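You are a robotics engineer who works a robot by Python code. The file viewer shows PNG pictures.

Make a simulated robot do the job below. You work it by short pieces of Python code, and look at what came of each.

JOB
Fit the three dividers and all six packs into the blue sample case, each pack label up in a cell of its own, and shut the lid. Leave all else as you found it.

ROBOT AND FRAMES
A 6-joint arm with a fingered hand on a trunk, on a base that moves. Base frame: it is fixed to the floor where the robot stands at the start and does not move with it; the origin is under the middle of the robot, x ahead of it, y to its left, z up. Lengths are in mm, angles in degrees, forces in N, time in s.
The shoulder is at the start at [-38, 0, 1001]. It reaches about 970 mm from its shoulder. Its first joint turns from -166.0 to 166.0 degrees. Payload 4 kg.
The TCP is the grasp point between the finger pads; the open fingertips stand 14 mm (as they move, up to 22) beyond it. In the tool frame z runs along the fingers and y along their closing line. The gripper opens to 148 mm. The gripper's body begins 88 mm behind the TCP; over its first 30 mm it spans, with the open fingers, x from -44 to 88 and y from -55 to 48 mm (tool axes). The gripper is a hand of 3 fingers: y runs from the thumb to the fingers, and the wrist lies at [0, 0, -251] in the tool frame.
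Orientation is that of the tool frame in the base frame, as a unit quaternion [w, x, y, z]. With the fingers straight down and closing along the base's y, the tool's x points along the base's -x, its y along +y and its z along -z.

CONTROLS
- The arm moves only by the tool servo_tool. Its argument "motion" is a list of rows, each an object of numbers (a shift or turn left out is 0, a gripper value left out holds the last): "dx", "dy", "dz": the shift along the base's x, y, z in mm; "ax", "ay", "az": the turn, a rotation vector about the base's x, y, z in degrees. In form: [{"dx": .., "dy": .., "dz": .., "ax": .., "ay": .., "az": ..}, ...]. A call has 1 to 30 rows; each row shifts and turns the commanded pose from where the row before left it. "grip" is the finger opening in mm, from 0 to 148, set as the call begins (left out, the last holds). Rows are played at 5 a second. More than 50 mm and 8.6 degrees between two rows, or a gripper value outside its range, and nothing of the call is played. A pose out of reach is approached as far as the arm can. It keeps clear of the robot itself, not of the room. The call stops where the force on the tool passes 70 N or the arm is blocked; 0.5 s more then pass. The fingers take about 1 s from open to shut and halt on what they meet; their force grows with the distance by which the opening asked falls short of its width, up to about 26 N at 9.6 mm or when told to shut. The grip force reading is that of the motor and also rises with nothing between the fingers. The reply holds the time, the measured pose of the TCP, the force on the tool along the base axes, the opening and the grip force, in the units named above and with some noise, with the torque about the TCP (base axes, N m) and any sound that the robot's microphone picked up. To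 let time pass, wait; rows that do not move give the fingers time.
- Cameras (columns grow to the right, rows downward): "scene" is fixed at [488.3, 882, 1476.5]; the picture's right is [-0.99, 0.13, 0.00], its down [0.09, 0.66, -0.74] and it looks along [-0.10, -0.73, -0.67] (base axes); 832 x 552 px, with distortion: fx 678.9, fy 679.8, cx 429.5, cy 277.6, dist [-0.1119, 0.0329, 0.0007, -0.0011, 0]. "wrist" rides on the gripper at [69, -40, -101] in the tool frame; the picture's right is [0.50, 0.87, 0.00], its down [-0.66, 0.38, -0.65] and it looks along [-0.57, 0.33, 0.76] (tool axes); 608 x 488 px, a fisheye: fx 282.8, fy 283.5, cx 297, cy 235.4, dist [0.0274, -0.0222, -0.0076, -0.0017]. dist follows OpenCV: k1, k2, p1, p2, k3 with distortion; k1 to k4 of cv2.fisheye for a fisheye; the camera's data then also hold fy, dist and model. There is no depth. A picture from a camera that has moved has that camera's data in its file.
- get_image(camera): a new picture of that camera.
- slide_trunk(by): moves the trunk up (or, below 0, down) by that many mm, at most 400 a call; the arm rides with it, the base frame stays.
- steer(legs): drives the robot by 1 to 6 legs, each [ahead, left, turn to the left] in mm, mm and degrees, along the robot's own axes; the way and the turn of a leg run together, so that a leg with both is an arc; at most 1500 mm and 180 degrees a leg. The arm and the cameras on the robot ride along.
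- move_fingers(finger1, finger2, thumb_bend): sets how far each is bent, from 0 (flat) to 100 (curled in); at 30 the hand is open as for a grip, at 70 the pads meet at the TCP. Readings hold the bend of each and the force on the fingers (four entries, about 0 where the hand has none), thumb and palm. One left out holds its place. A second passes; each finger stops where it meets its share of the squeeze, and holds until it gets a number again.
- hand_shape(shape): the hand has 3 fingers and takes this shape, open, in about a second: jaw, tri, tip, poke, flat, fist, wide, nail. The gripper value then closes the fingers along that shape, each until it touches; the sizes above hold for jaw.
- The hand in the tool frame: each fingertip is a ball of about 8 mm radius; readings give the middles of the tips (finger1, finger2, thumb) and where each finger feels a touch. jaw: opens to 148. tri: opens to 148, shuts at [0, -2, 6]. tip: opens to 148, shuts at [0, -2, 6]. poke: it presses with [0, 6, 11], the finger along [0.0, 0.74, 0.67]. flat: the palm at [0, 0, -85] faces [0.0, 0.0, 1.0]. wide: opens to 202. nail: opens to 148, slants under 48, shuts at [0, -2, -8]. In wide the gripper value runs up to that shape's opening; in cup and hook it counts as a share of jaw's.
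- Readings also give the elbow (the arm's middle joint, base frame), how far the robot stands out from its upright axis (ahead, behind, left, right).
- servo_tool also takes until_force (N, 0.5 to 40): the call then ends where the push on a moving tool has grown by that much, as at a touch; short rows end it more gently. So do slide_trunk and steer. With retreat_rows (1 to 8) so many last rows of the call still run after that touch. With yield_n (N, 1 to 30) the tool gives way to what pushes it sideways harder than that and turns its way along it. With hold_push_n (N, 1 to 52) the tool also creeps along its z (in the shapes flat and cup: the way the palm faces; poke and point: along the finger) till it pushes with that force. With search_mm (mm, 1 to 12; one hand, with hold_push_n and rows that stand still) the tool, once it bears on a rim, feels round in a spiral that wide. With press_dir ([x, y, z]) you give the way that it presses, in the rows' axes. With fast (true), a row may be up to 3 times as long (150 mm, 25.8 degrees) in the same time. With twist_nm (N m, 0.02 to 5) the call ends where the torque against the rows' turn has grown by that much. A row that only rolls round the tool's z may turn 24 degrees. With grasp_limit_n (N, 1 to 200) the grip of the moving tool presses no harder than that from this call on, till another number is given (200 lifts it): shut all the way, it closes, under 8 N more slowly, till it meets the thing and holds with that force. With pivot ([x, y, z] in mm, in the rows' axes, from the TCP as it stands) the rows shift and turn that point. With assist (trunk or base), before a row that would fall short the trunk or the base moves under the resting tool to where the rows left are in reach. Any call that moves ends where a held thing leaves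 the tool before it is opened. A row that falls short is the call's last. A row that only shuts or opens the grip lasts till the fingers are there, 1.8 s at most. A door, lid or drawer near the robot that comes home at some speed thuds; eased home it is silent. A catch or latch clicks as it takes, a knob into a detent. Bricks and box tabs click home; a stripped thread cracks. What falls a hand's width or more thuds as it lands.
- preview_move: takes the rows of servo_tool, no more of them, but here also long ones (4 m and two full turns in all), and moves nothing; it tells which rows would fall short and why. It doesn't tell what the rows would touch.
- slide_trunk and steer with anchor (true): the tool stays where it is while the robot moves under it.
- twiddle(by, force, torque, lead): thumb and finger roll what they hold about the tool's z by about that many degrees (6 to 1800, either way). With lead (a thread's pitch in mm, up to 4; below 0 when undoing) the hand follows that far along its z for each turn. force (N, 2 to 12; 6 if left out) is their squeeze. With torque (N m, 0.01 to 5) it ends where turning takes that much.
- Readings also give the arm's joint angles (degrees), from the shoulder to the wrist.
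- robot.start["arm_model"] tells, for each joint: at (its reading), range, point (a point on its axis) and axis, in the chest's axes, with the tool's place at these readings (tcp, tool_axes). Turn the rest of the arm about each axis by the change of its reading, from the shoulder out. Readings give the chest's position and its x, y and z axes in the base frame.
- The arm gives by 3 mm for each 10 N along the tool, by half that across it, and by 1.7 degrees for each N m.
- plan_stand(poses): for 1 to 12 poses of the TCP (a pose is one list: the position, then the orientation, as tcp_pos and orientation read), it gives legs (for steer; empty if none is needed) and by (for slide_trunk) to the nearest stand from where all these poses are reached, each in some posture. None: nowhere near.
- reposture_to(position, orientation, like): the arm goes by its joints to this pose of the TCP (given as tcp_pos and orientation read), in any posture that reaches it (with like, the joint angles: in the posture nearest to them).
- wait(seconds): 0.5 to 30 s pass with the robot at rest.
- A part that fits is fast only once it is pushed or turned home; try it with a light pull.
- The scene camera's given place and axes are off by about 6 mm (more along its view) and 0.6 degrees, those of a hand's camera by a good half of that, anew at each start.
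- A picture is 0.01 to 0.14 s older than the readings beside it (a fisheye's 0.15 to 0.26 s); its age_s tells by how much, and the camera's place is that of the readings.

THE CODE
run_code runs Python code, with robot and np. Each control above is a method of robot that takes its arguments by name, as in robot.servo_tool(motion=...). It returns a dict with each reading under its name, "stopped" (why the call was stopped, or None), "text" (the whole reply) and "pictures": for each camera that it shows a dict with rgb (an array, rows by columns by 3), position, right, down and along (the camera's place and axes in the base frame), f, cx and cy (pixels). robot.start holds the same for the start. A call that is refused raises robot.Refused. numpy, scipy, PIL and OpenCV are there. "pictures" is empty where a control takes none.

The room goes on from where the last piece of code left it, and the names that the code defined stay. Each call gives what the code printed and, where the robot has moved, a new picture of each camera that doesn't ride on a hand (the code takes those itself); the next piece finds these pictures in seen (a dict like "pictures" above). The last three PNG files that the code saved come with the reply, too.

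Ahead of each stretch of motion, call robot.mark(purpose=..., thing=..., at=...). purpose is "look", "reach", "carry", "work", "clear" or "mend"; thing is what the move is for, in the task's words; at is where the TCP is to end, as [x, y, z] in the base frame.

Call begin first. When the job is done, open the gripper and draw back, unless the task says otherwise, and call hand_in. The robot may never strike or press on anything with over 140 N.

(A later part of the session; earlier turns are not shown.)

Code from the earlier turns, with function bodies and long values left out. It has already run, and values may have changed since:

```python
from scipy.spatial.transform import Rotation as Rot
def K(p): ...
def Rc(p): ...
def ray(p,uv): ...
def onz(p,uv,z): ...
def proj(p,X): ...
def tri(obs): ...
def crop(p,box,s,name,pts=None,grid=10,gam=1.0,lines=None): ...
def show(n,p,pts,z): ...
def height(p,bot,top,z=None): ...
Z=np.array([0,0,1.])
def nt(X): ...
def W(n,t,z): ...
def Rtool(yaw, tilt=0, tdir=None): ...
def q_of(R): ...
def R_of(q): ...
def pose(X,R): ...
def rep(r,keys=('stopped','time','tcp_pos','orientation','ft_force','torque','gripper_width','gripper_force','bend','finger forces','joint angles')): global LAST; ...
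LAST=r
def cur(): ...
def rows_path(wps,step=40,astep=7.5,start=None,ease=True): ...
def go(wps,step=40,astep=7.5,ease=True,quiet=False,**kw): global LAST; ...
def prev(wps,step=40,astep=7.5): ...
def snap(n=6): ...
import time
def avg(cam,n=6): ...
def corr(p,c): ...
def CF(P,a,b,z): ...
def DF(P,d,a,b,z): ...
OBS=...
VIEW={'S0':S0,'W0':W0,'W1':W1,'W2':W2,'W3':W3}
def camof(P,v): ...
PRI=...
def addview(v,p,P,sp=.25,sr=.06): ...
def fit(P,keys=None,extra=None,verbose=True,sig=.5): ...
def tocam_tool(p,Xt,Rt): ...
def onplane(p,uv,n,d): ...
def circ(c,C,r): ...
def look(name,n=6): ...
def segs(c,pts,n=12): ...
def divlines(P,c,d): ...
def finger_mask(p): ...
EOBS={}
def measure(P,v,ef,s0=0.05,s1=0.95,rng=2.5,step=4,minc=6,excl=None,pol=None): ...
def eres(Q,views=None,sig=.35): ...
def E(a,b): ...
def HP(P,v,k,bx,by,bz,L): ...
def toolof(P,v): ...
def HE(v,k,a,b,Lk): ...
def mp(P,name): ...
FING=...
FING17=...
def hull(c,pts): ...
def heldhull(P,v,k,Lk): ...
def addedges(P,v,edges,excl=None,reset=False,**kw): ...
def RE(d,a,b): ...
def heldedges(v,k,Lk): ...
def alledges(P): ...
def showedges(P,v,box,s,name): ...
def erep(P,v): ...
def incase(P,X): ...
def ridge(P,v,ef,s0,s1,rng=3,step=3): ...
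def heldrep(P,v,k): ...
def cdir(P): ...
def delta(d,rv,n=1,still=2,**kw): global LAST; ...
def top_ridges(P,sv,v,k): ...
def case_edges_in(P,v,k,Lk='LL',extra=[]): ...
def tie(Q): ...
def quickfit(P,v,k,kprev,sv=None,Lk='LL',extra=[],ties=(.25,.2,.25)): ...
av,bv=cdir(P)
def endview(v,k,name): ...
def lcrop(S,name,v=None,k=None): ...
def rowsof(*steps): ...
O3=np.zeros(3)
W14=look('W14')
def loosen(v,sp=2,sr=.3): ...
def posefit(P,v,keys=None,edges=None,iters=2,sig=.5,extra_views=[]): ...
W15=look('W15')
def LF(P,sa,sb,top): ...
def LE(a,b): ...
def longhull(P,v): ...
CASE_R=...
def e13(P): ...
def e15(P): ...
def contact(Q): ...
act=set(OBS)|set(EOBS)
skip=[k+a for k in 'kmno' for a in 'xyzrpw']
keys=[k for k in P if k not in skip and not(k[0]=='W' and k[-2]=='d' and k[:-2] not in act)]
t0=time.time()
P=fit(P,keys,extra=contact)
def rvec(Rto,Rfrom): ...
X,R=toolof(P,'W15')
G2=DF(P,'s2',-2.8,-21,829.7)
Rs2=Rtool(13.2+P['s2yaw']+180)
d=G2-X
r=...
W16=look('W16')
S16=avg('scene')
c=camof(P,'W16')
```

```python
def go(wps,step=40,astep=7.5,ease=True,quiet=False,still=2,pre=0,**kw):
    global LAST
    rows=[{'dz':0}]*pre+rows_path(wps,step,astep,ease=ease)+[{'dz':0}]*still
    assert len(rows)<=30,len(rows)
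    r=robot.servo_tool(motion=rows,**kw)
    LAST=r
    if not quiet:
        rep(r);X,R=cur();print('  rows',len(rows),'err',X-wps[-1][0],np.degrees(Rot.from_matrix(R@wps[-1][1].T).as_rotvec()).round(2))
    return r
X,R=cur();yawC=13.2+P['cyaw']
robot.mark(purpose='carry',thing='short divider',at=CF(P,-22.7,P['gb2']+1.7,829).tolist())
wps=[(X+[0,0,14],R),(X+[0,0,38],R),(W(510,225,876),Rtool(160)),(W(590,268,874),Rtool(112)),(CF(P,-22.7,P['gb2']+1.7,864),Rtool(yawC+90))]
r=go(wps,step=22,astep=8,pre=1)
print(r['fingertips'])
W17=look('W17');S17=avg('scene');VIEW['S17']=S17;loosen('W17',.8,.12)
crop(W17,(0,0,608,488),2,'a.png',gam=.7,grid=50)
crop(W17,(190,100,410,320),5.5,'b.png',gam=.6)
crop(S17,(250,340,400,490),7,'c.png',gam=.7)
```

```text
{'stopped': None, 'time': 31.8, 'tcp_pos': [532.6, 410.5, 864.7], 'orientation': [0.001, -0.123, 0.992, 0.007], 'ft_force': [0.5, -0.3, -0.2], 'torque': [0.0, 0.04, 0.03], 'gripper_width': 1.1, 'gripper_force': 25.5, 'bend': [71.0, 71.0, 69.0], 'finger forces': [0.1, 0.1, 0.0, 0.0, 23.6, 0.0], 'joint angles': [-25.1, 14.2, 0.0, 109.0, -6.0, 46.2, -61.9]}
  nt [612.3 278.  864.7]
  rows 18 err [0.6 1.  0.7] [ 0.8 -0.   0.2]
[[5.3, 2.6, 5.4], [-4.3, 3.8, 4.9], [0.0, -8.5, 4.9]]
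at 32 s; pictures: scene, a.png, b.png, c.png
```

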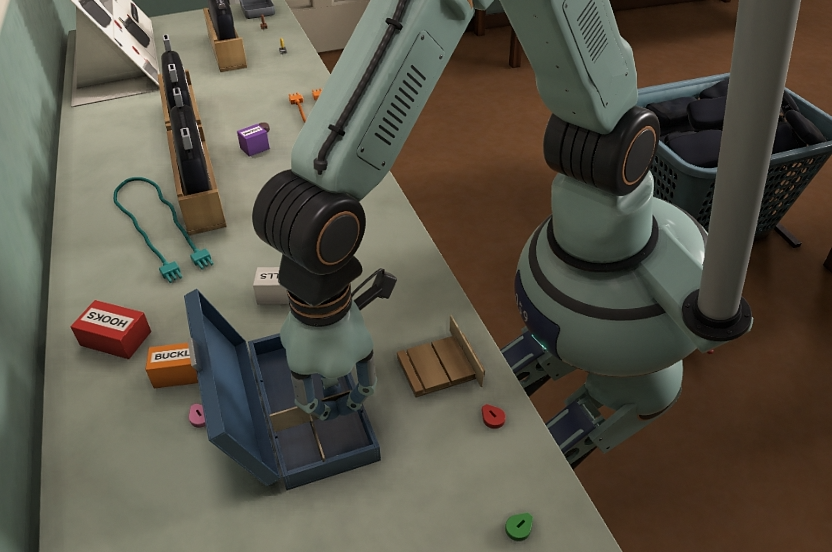

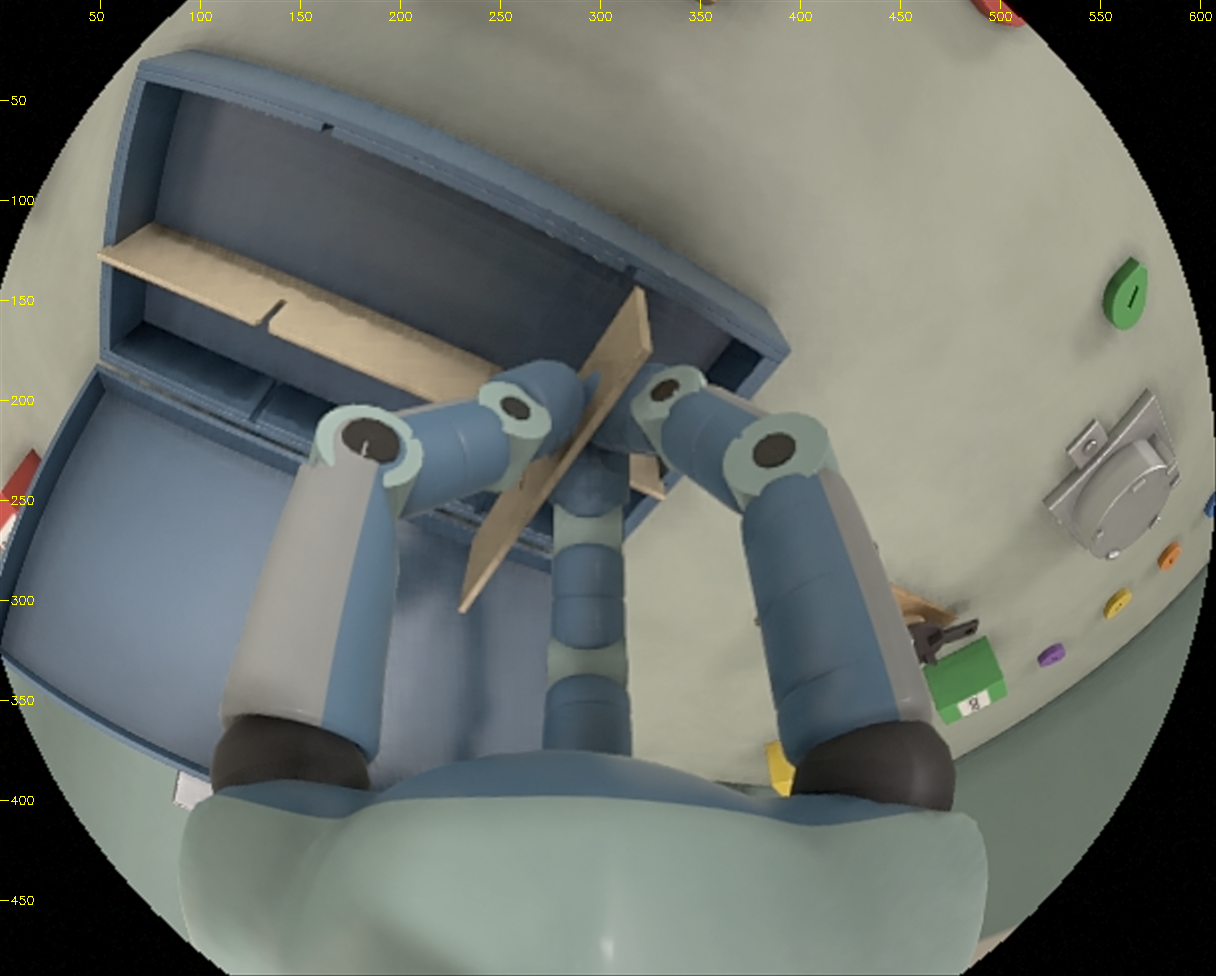

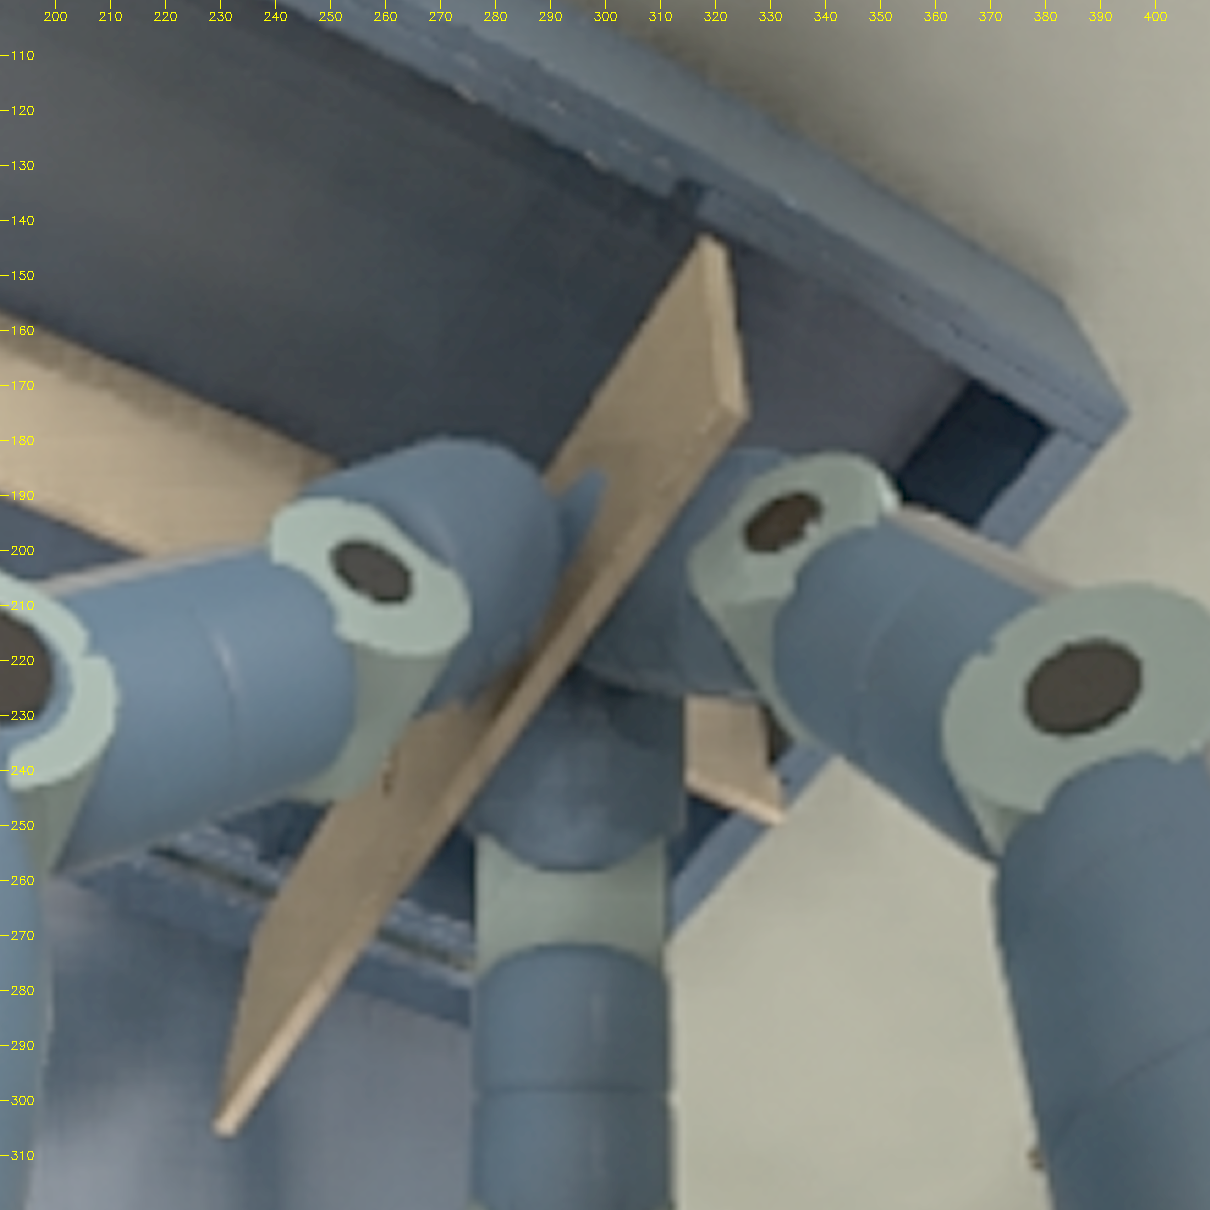

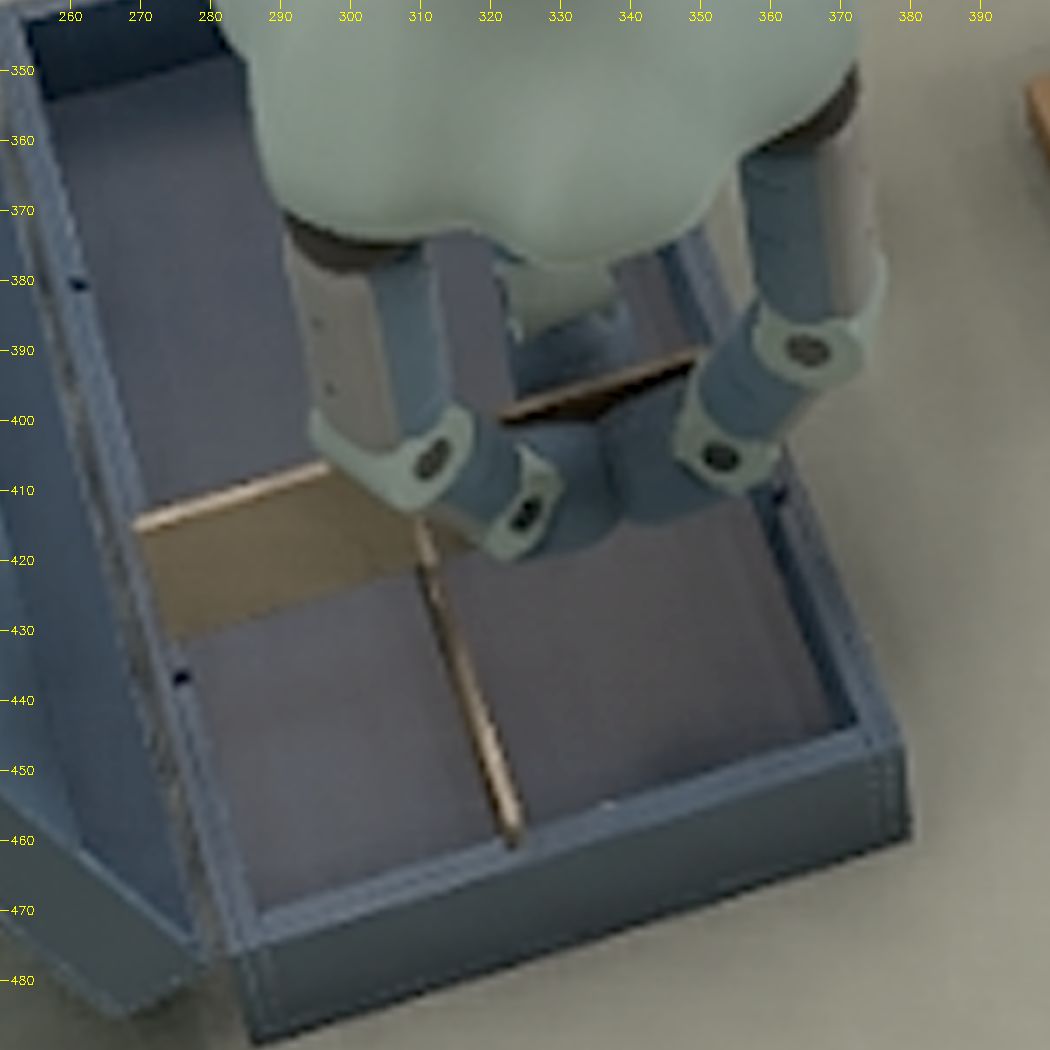

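```python
def newheld(P,k,init,sig):
    for a,m,s in zip('xyzrpw',init,sig): P[k+a]=m;PRI[k+a]=(m,s)
def short_edges(v,sv,k,sexcl=None):
    def f(P):
        hh=heldhull(P,v,k,'sL');lh=longhull(P,v)
        addedges(P,v,[E('ob_FR','ob_FL'),E('ot_FR','ot_BR'),E('it_FR','it_BR'),E('ib_FR','ib_BR'),E('ot_FL','ot_BL'),E('it_FL','it_BL'),(E('ob_FL','ot_FL'),.15,.85),(E('it_FR','it_FL'),.9,.99),(E('ib_FL','ib_BL'),.25,.95)],FING+[hh,lh],reset=True,rng=1.8)
        addedges(P,v,[LE((1,-1,1),(1,1,1)),(LE((-1,-1,0),(-1,1,0)),.03,.97)],FING+[hh],rng=1.8)
        addedges(P,v,[HE(v,k,(-1,1,0),(1,1,0),'sL'),HE(v,k,(-1,-1,1),(1,-1,1),'sL'),(HE(v,k,(1,1,0),(1,1,1),'sL'),.15,.85),(HE(v,k,(1,-1,0),(1,-1,1),'sL'),.15,.85),(HE(v,k,(-1,-1,0),(-1,-1,1),'sL'),.15,.85),(HE(v,k,(-1,-1,0),(1,-1,0),'sL'),.03,.3)],FING,rng=1.5)
        if sv:
            EOBS[sv]=[ridge(P,sv,HE(v,k,(-1,0,0),(1,0,0),'sL'),.04,.25,rng=2.5)]
            addedges(P,sv,[(HE(v,k,(-1,1,1),(1,1,1),'sL'),.05,.33),(HE(v,k,(-1,1,0),(-1,1,1),'sL'),.2,.85)],rng=1.5,minc=4)
    return f
def shortrep(P,v,k,g):
    o={}
    for bx in(1,-1):
        for bz in(0,1):
            o[bx,bz]=incase(P,HP(P,v,k,bx,0,bz,P['sL']))-[0,P[g],P['zr']];print('front' if bx>0 else 'back ','bot' if bz else 'top',o[bx,bz].round(2).tolist())
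    return o
newheld(P,'A_',(-22.5,-2.5,-1.2,0,0,0),(2,1.5,1,2,3,2))
OBS['W17']={'H:W17:A_:sL:(1,-1,1)':(318,142.7),'H:W17:A_:sL:(1,1,1)':(321.8,144.7),'H:W17:A_:sL:(1,1,0)':(326.2,175.3),'H:W17:A_:sL:(-1,0,0)':(230.7,306),'H:W17:A_:sL:(-1,-1,1)':(236,270.5),'ot_FL':(395.3,175),'it_FL':(381,178),'ob_FL':(383.3,154.7),'gc_2F_-1_1_t':(313.5,131.7),'gc_2F_1_1_t':(319,134.3),'g_1F':(163.7,63.5)}
OBS['S17']={'H:W17:A_:sL:(-1,0,0)':(269,415.3),'H:W17:A_:sL:(-1,1,1)':(273.5,432)}
posefit(P,'W17',keys=['A_'+a for a in 'xyzrpw'],edges=short_edges('W17','S17','A_'),iters=3,extra_views=['S17'])
erep(P,'W17');erep(P,'S17');o=shortrep(P,'W17','A_','gb2')
showedges(P,'W17',(40,10,410,320),3.4,'a.png');showedges(P,'S17',(255,390,335,450),12,'b.png')
c=camof(P,'W17')
print('long notch1',[incase(P,onplane(c,uv,av,av@CF(P,P['ga']-1,0,0))).round(1) for uv in[(139.5,150),(143.5,152),(129,161.5),(133.5,164.5)]],P['gb1'])
crop(W17,(115,135,160,180),16,'c.png',gam=.7,grid=5,lines=[segs(c,[CF(P,P['ga']-1.2,P['gb1']+s,z) for s,z in[(-1.5,830.3),(-1.5,815.3),(1.5,815.3),(1.5,830.3)]])])
```

```text
{'W17d0': 0.77, 'W17d1': 0.03, 'W17d2': -0.53, 'W17d3': 0.14, 'W17d4': 0.13, 'W17d5': 0.22, 'A_x': -22.19, 'A_y': -3.06, 'A_z': -2.09, 'A_r': -0.77, 'A_p': 0.84, 'A_w': -0.11} rms 0.61
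   W17 ob_FR-ob_FL 12 -0.19 +- 0.52
   W17 ot_FR-ot_BR 31 -0.07 +- 0.09
   W17 it_FR-it_BR 27 0.01 +- 0.10
   W17 ib_FR-ib_BR 4 -0.08 +- 0.05
   W17 ot_FL-ot_BL 8 0.10 +- 0.06
   W17 it_FL-it_BL 2 0.04 +- 0.11
   W17 ob_FL-ot_FL 5 -0.03 +- 0.03
   W17 it_FR-it_FL 8 -0.01 +- 0.13
   W17 LE(1, -1, 1)(1, 1, 1) 40 0.20 +- 0.23
   W17 LE(-1, -1, 0)(-1, 1, 0) 38 -0.02 +- 0.23
   W17 A_(-1, 1, 0)(1, 1, 0) 17 0.05 +- 0.15
   W17 A_(-1, -1, 1)(1, -1, 1) 15 -0.01 +- 0.11
   W17 A_(1, 1, 0)(1, 1, 1) 6 -0.26 +- 0.10
   W17 A_(1, -1, 0)(1, -1, 1) 6 0.42 +- 0.12
   W17 A_(-1, -1, 0)(-1, -1, 1) 6 -0.11 +- 0.08
   W17 A_(-1, -1, 0)(1, -1, 0) 8 0.03 +- 0.06
   S17 A_(-1, 0, 0)(1, 0, 0) 8 0.05 +- 0.05
   S17 A_(-1, 1, 1)(1, 1, 1) 7 -0.02 +- 0.17
   S17 A_(-1, 1, 0)(-1, 1, 1) 2 -0.55 +- 0.21
front top [-51.27, 0.08, 43.28]
front bot [-51.6, 0.82, 13.23]
back  top [52.34, 0.25, 42.15]
back  bot [52.01, 1.0, 12.09]
long notch1 [array([  7.1, -36.1, 815.9]), array([  7.1, -33. , 816.2]), array([  7.1, -35.7, 830.8]), array([  7.1, -32.1, 831.8])] -34.23203182105711
at 32 s; pictures: a.png, b.png, c.png
```

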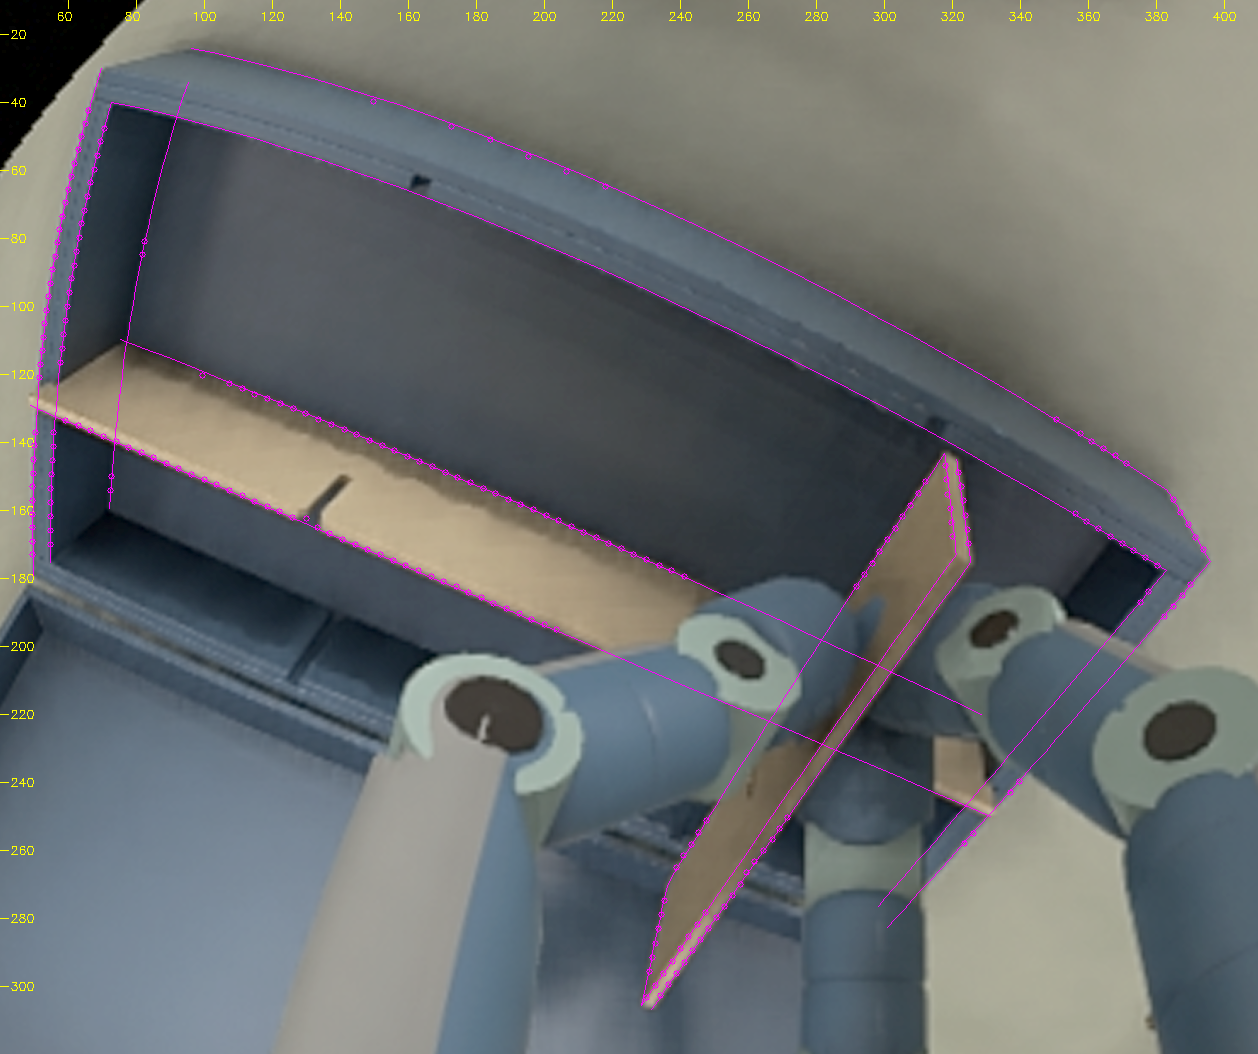

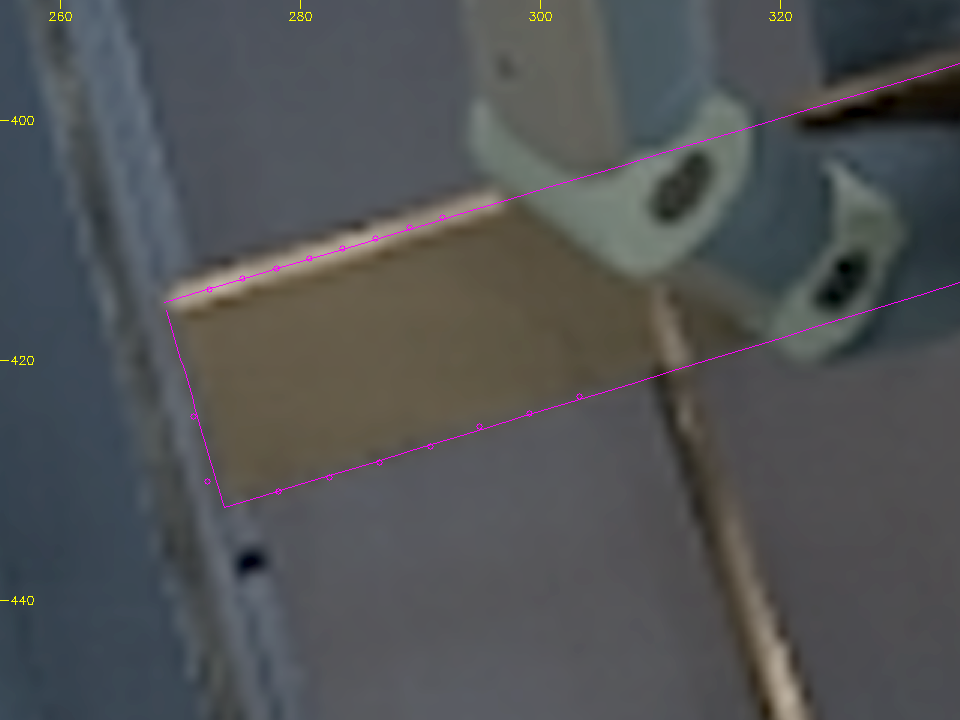

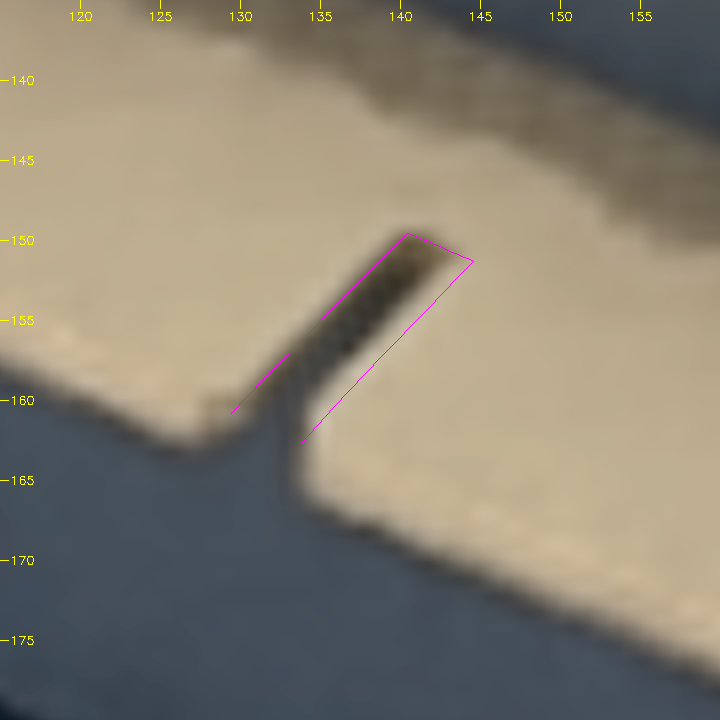

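```python
def short_corr(P,v,k,g,ztarget,boff=0,aoff=0):
    # rigid correction that makes the held short divider upright, centred, with its bottom at ztarget over the rim
    X,R=toolof(P,v);Rh=Rot.from_euler('xyz',[P[k+'r'],P[k+'p'],P[k+'w']],degrees=True).as_matrix()
    Rnew=Rtool(13.2+P['cyaw']+90)@Rh.T
    loc=R.T@(HP(P,v,k,0,0,1,P['sL'])-X)
    Xnew=CF(P,aoff,P[g]+boff,P['zr']+ztarget)-Rnew@loc
    return Xnew-X,rvec(Rnew,R)
d,rv=short_corr(P,'W17','A_','gb2',2.5,boff=-0.15);print(d.round(2).tolist(),rv.round(2).tolist())
r=robot.servo_tool(motion=rowsof((d*[1,1,.3],rv,1),(d*[0,0,.7],O3,2))+[{'dz':0}]*2,until_force=5);rep(r)
def short_look(v,sv,k,kprev,g):
    w=look(v);VIEW[sv]=avg('scene');loosen(v,.8,.15)
    newheld(P,k,[P[kprev+a] for a in 'xyzrpw'],(.4,.3,.3,.7,1.5,.7))
    posefit(P,v,keys=[k+a for a in 'xyzrpw'],edges=short_edges(v,sv,k),iters=4,extra_views=[sv])
    o=shortrep(P,v,k,g);c=camof(P,v);gn=g[-1]
    gl=lambda c,s:segs(c,[mp(P,f'gc_{gn}{s}_{a}_{b}_t') for a,b in[(1,0),(1,1),(-1,1),(-1,0)]])
    crop(w,(295,125,345,185),16,'a.png',gam=.55,grid=5,lines=[gl(c,'F'),segs(c,[HP(P,v,k,a,b,cc,P['sL']) for a,b,cc in[(.8,-1,1),(1,-1,1),(1,1,1),(.8,1,1)]])])
    crop(w,(215,240,275,310),14,'b.png',gam=.55,grid=5,lines=[gl(c,'B'),segs(c,[HP(P,v,k,a,b,cc,P['sL']) for a,b,cc in[(-.8,-1,1),(-1,-1,1),(-1,1,1),(-.8,1,1)]])])
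    u=proj(camof(P,'S0'),mp(P,f'g_{gn}B'))
    crop(VIEW[sv],(int(u[0])-15,int(u[1])-45,int(u[0])+100,int(u[1])+15),10,'c.png',gam=.65)
    return o
o=short_look('W18','S18','B_','A_','gb2')
```

```text
[-0.41, -0.45, -10.47] [-1.23, -0.95, -0.09]
{'stopped': None, 'time': 33.0, 'tcp_pos': [531.6, 411.4, 855.3], 'orientation': [0.007, -0.122, 0.992, -0.008], 'ft_force': [-0.4, 0.1, -0.8], 'torque': [0.0, 0.0, 0.03], 'gripper_width': 1.1, 'gripper_force': 25.4, 'bend': [71.0, 71.0, 69.0], 'finger forces': [0.0, 0.0, 0.0, 0.0, 23.6, 0.1], 'joint angles': [-26.0, 15.2, 0.0, 109.4, -8.6, 45.2, -59.1]}
  nt [611.5 279.1 855.3]
{'W18d0': -0.04, 'W18d1': 0.21, 'W18d2': 0.9, 'W18d3': 0.13, 'W18d4': 0.03, 'W18d5': -0.02, 'B_x': -22.42, 'B_y': -2.93, 'B_z': -1.83, 'B_r': -0.66, 'B_p': 1.18, 'B_w': -0.12} rms 0.38
front top [-51.29, 0.02, 33.58]
front bot [-51.57, -0.13, 3.52]
back  top [52.31, 0.29, 32.64]
back  bot [52.04, 0.14, 2.57]
at 33 s; pictures: scene, a.png, b.png, c.png
```

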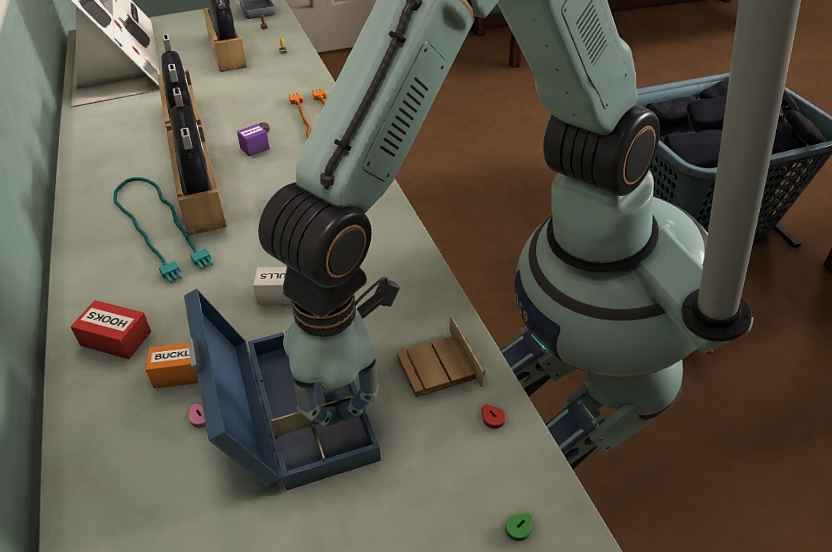

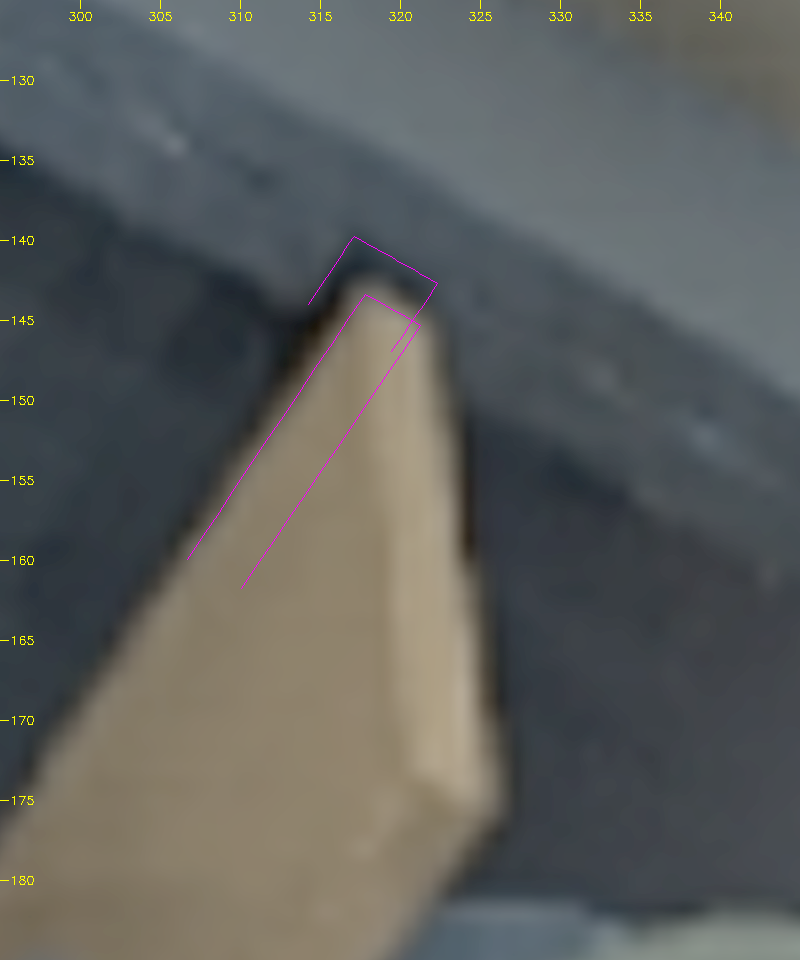

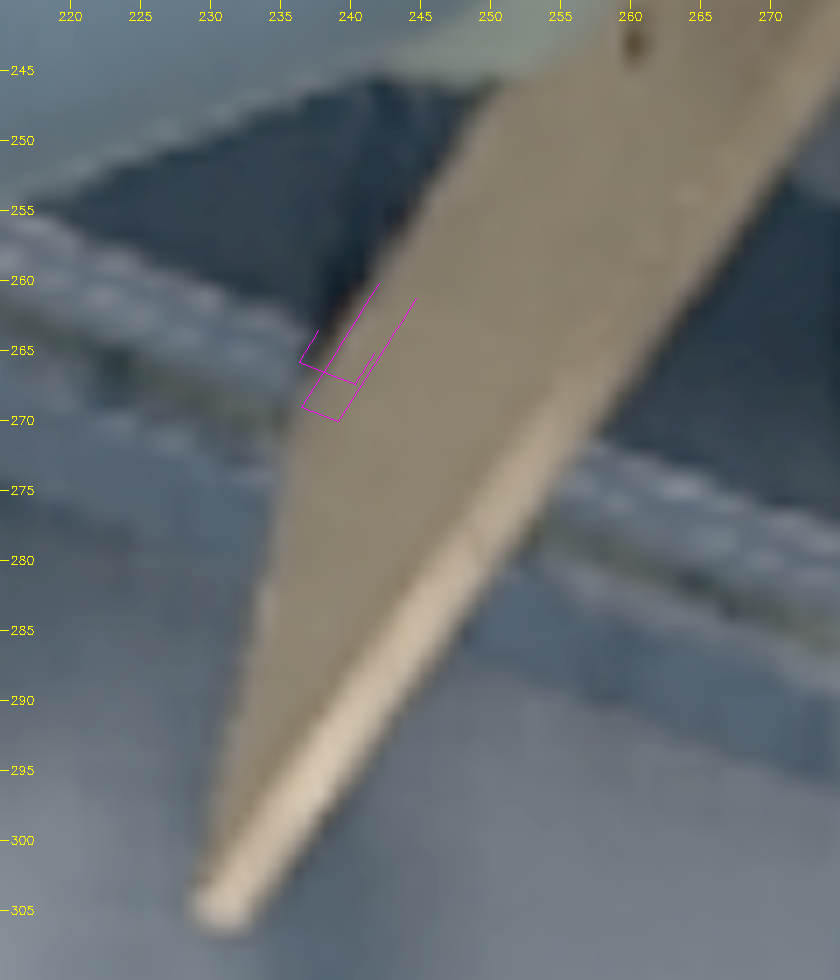

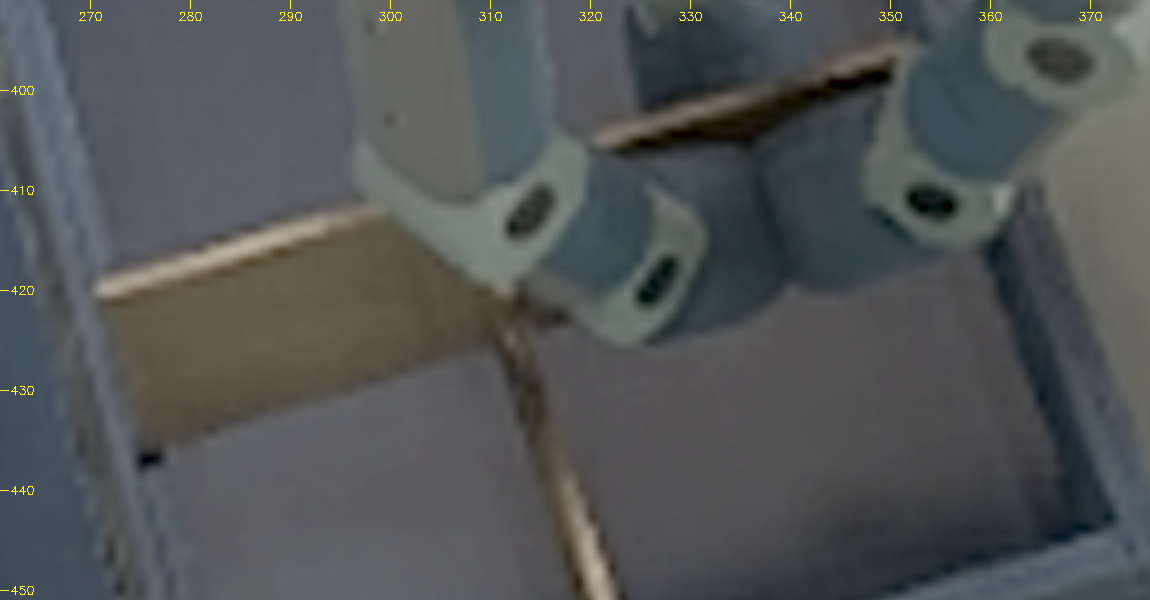

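```python
r=robot.servo_tool(motion=rowsof((-0.25*av-0.1*bv-2*Z,O3,1),(-5*Z,O3,2))+[{'dz':0}],until_force=4);rep(r)
o=short_look('W19','S19','C_','B_','gb2')
```

```text
{'stopped': "stopped in row 4: the force on the tool changed by as much as was asked; the commanded pose now lies on the row's line, as far along as the tool got", 'time': 34.5, 'tcp_pos': [531.6, 410.7, 849.7], 'orientation': [0.006, -0.122, 0.992, -0.007], 'ft_force': [0.5, 1.1, 2.2], 'torque': [-0.02, 0.02, 0.02], 'gripper_width': 1.4, 'gripper_force': 25.6, 'bend': [71.0, 71.0, 69.0], 'finger forces': [0.1, 0.0, 0.1, 0.1, 24.0, 0.1], 'joint angles': [-25.7, 15.8, 0.0, 109.7, -8.6, 44.5, -59.2]}
  nt [611.3 278.5 849.7]
{'W19d0': 0.81, 'W19d1': -0.38, 'W19d2': 0.88, 'W19d3': 0.12, 'W19d4': 0.03, 'W19d5': -0.01, 'C_x': -22.96, 'C_y': -3.02, 'C_z': -1.1, 'C_r': -0.85, 'C_p': 5.91, 'C_w': -0.46} rms 0.53
front top [-50.38, -1.11, 31.2]
front bot [-53.15, -1.19, 1.26]
back  top [52.79, -0.36, 21.65]
back  bot [50.01, -0.44, -8.29]
at 35 s; pictures: scene, a.png, b.png, c.png
```

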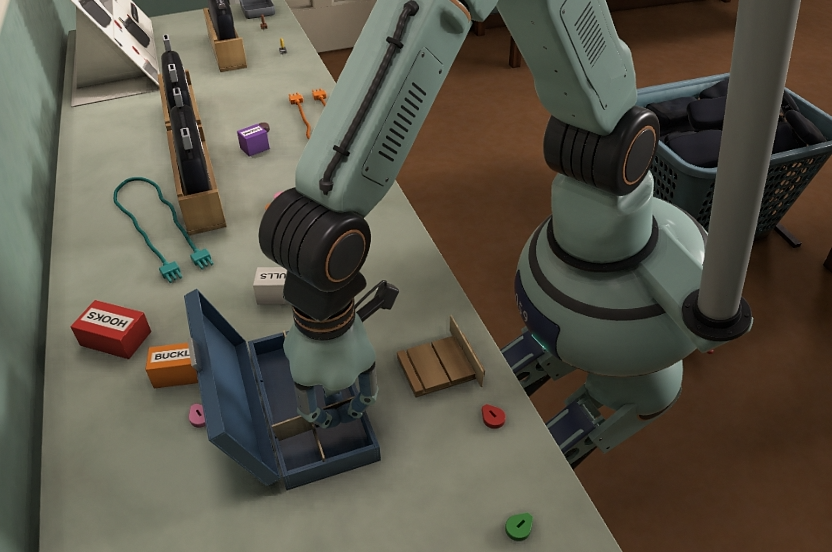

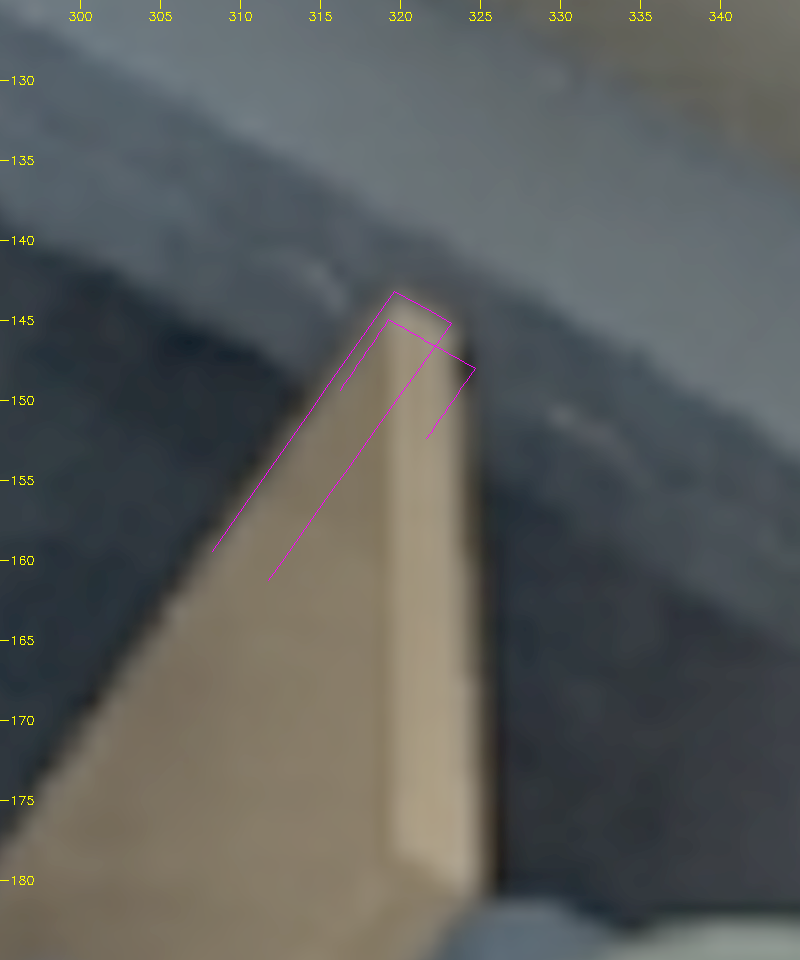

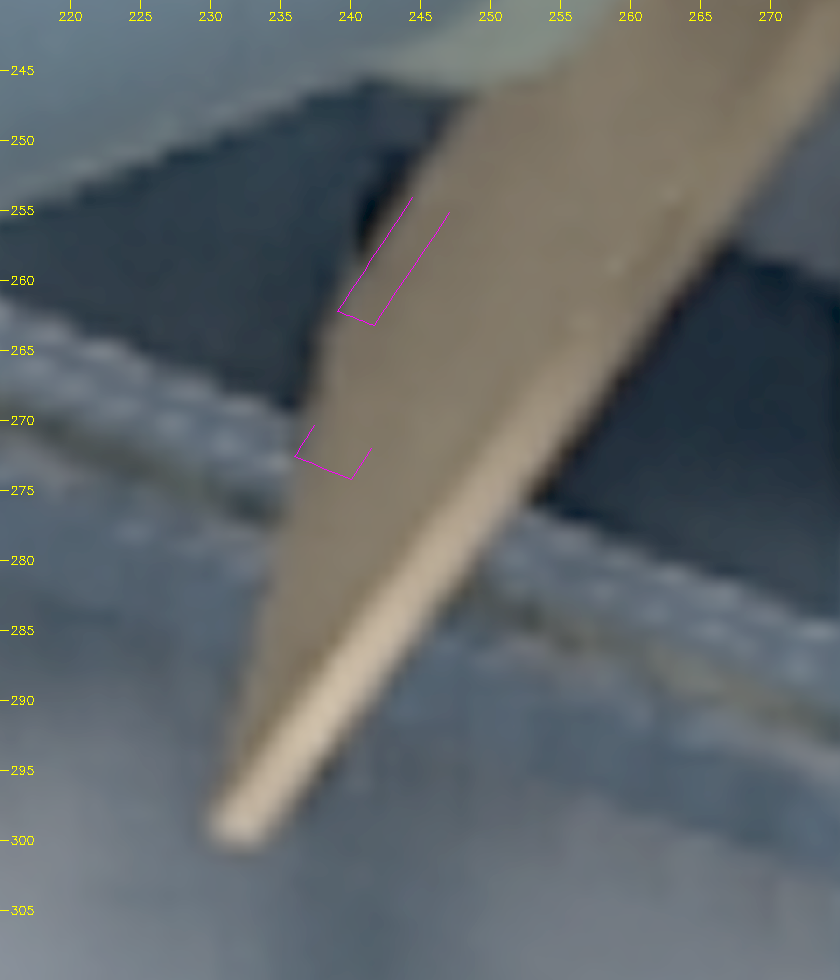

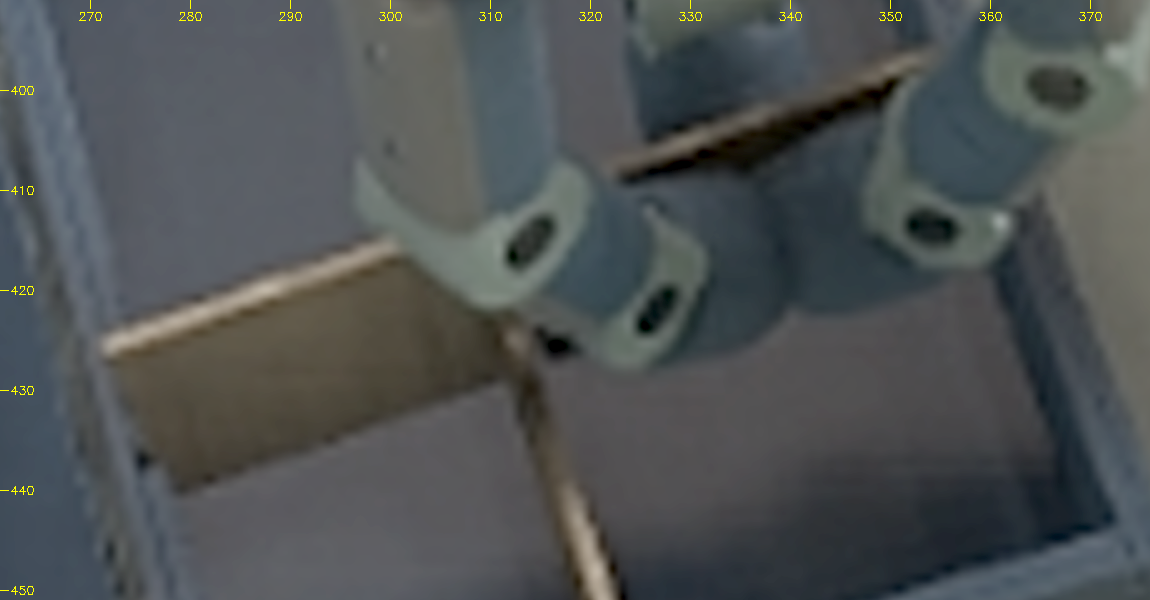

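```python
robot.mark(purpose='mend',thing='short divider',at=CF(P,-22.7,P['gb2']+2.9,829).tolist())
X,R=toolof(P,'W19');C=HP(P,'W19','C_',1,0,1,P['sL'])
rv=-3.0*bv-0.35*Z
d=C+1.45*av+1.15*bv+Rot.from_rotvec(np.radians(rv)).apply(X-C)-X;print(d@av,d@bv,d[2])
r=robot.servo_tool(motion=rowsof((d,rv,3))+[{'dz':0}]*2);rep(r)
for a in 'xyzrpw': P['tmp_'+a]=P['C_'+a]
P['tmp_p']-=0.5
o=short_look('W20','S20','D_','tmp_','gb2')
```

```text
0.18366958488507973 0.9620097820361269 1.6113447254045923
{'stopped': None, 'time': 35.6, 'tcp_pos': [533.6, 412.3, 849.0], 'orientation': [0.03, -0.118, 0.993, -0.005], 'ft_force': [0.1, 0.2, 0.2], 'torque': [0.01, 0.0, 0.01], 'gripper_width': 1.4, 'gripper_force': 26.7, 'bend': [71.0, 71.0, 69.0], 'finger forces': [0.1, 0.0, 0.0, 0.1, 24.1, 0.0], 'joint angles': [-26.5, 14.6, 0.0, 111.8, -11.2, 41.4, -55.9]}
  nt [613.7 279.6 849. ]
{'W20d0': -0.48, 'W20d1': -1.18, 'W20d2': -0.37, 'W20d3': 0.13, 'W20d4': 0.11, 'W20d5': 0.09, 'D_x': -22.76, 'D_y': -2.8, 'D_z': -1.25, 'D_r': -0.51, 'D_p': 2.62, 'D_w': -0.09} rms 0.76
front top [-50.84, 0.26, 27.52]
front bot [-50.48, 0.03, -2.54]
back  top [52.76, -0.35, 28.79]
back  bot [53.12, -0.58, -1.27]
at 36 s; pictures: scene, a.png, b.png, c.png
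```

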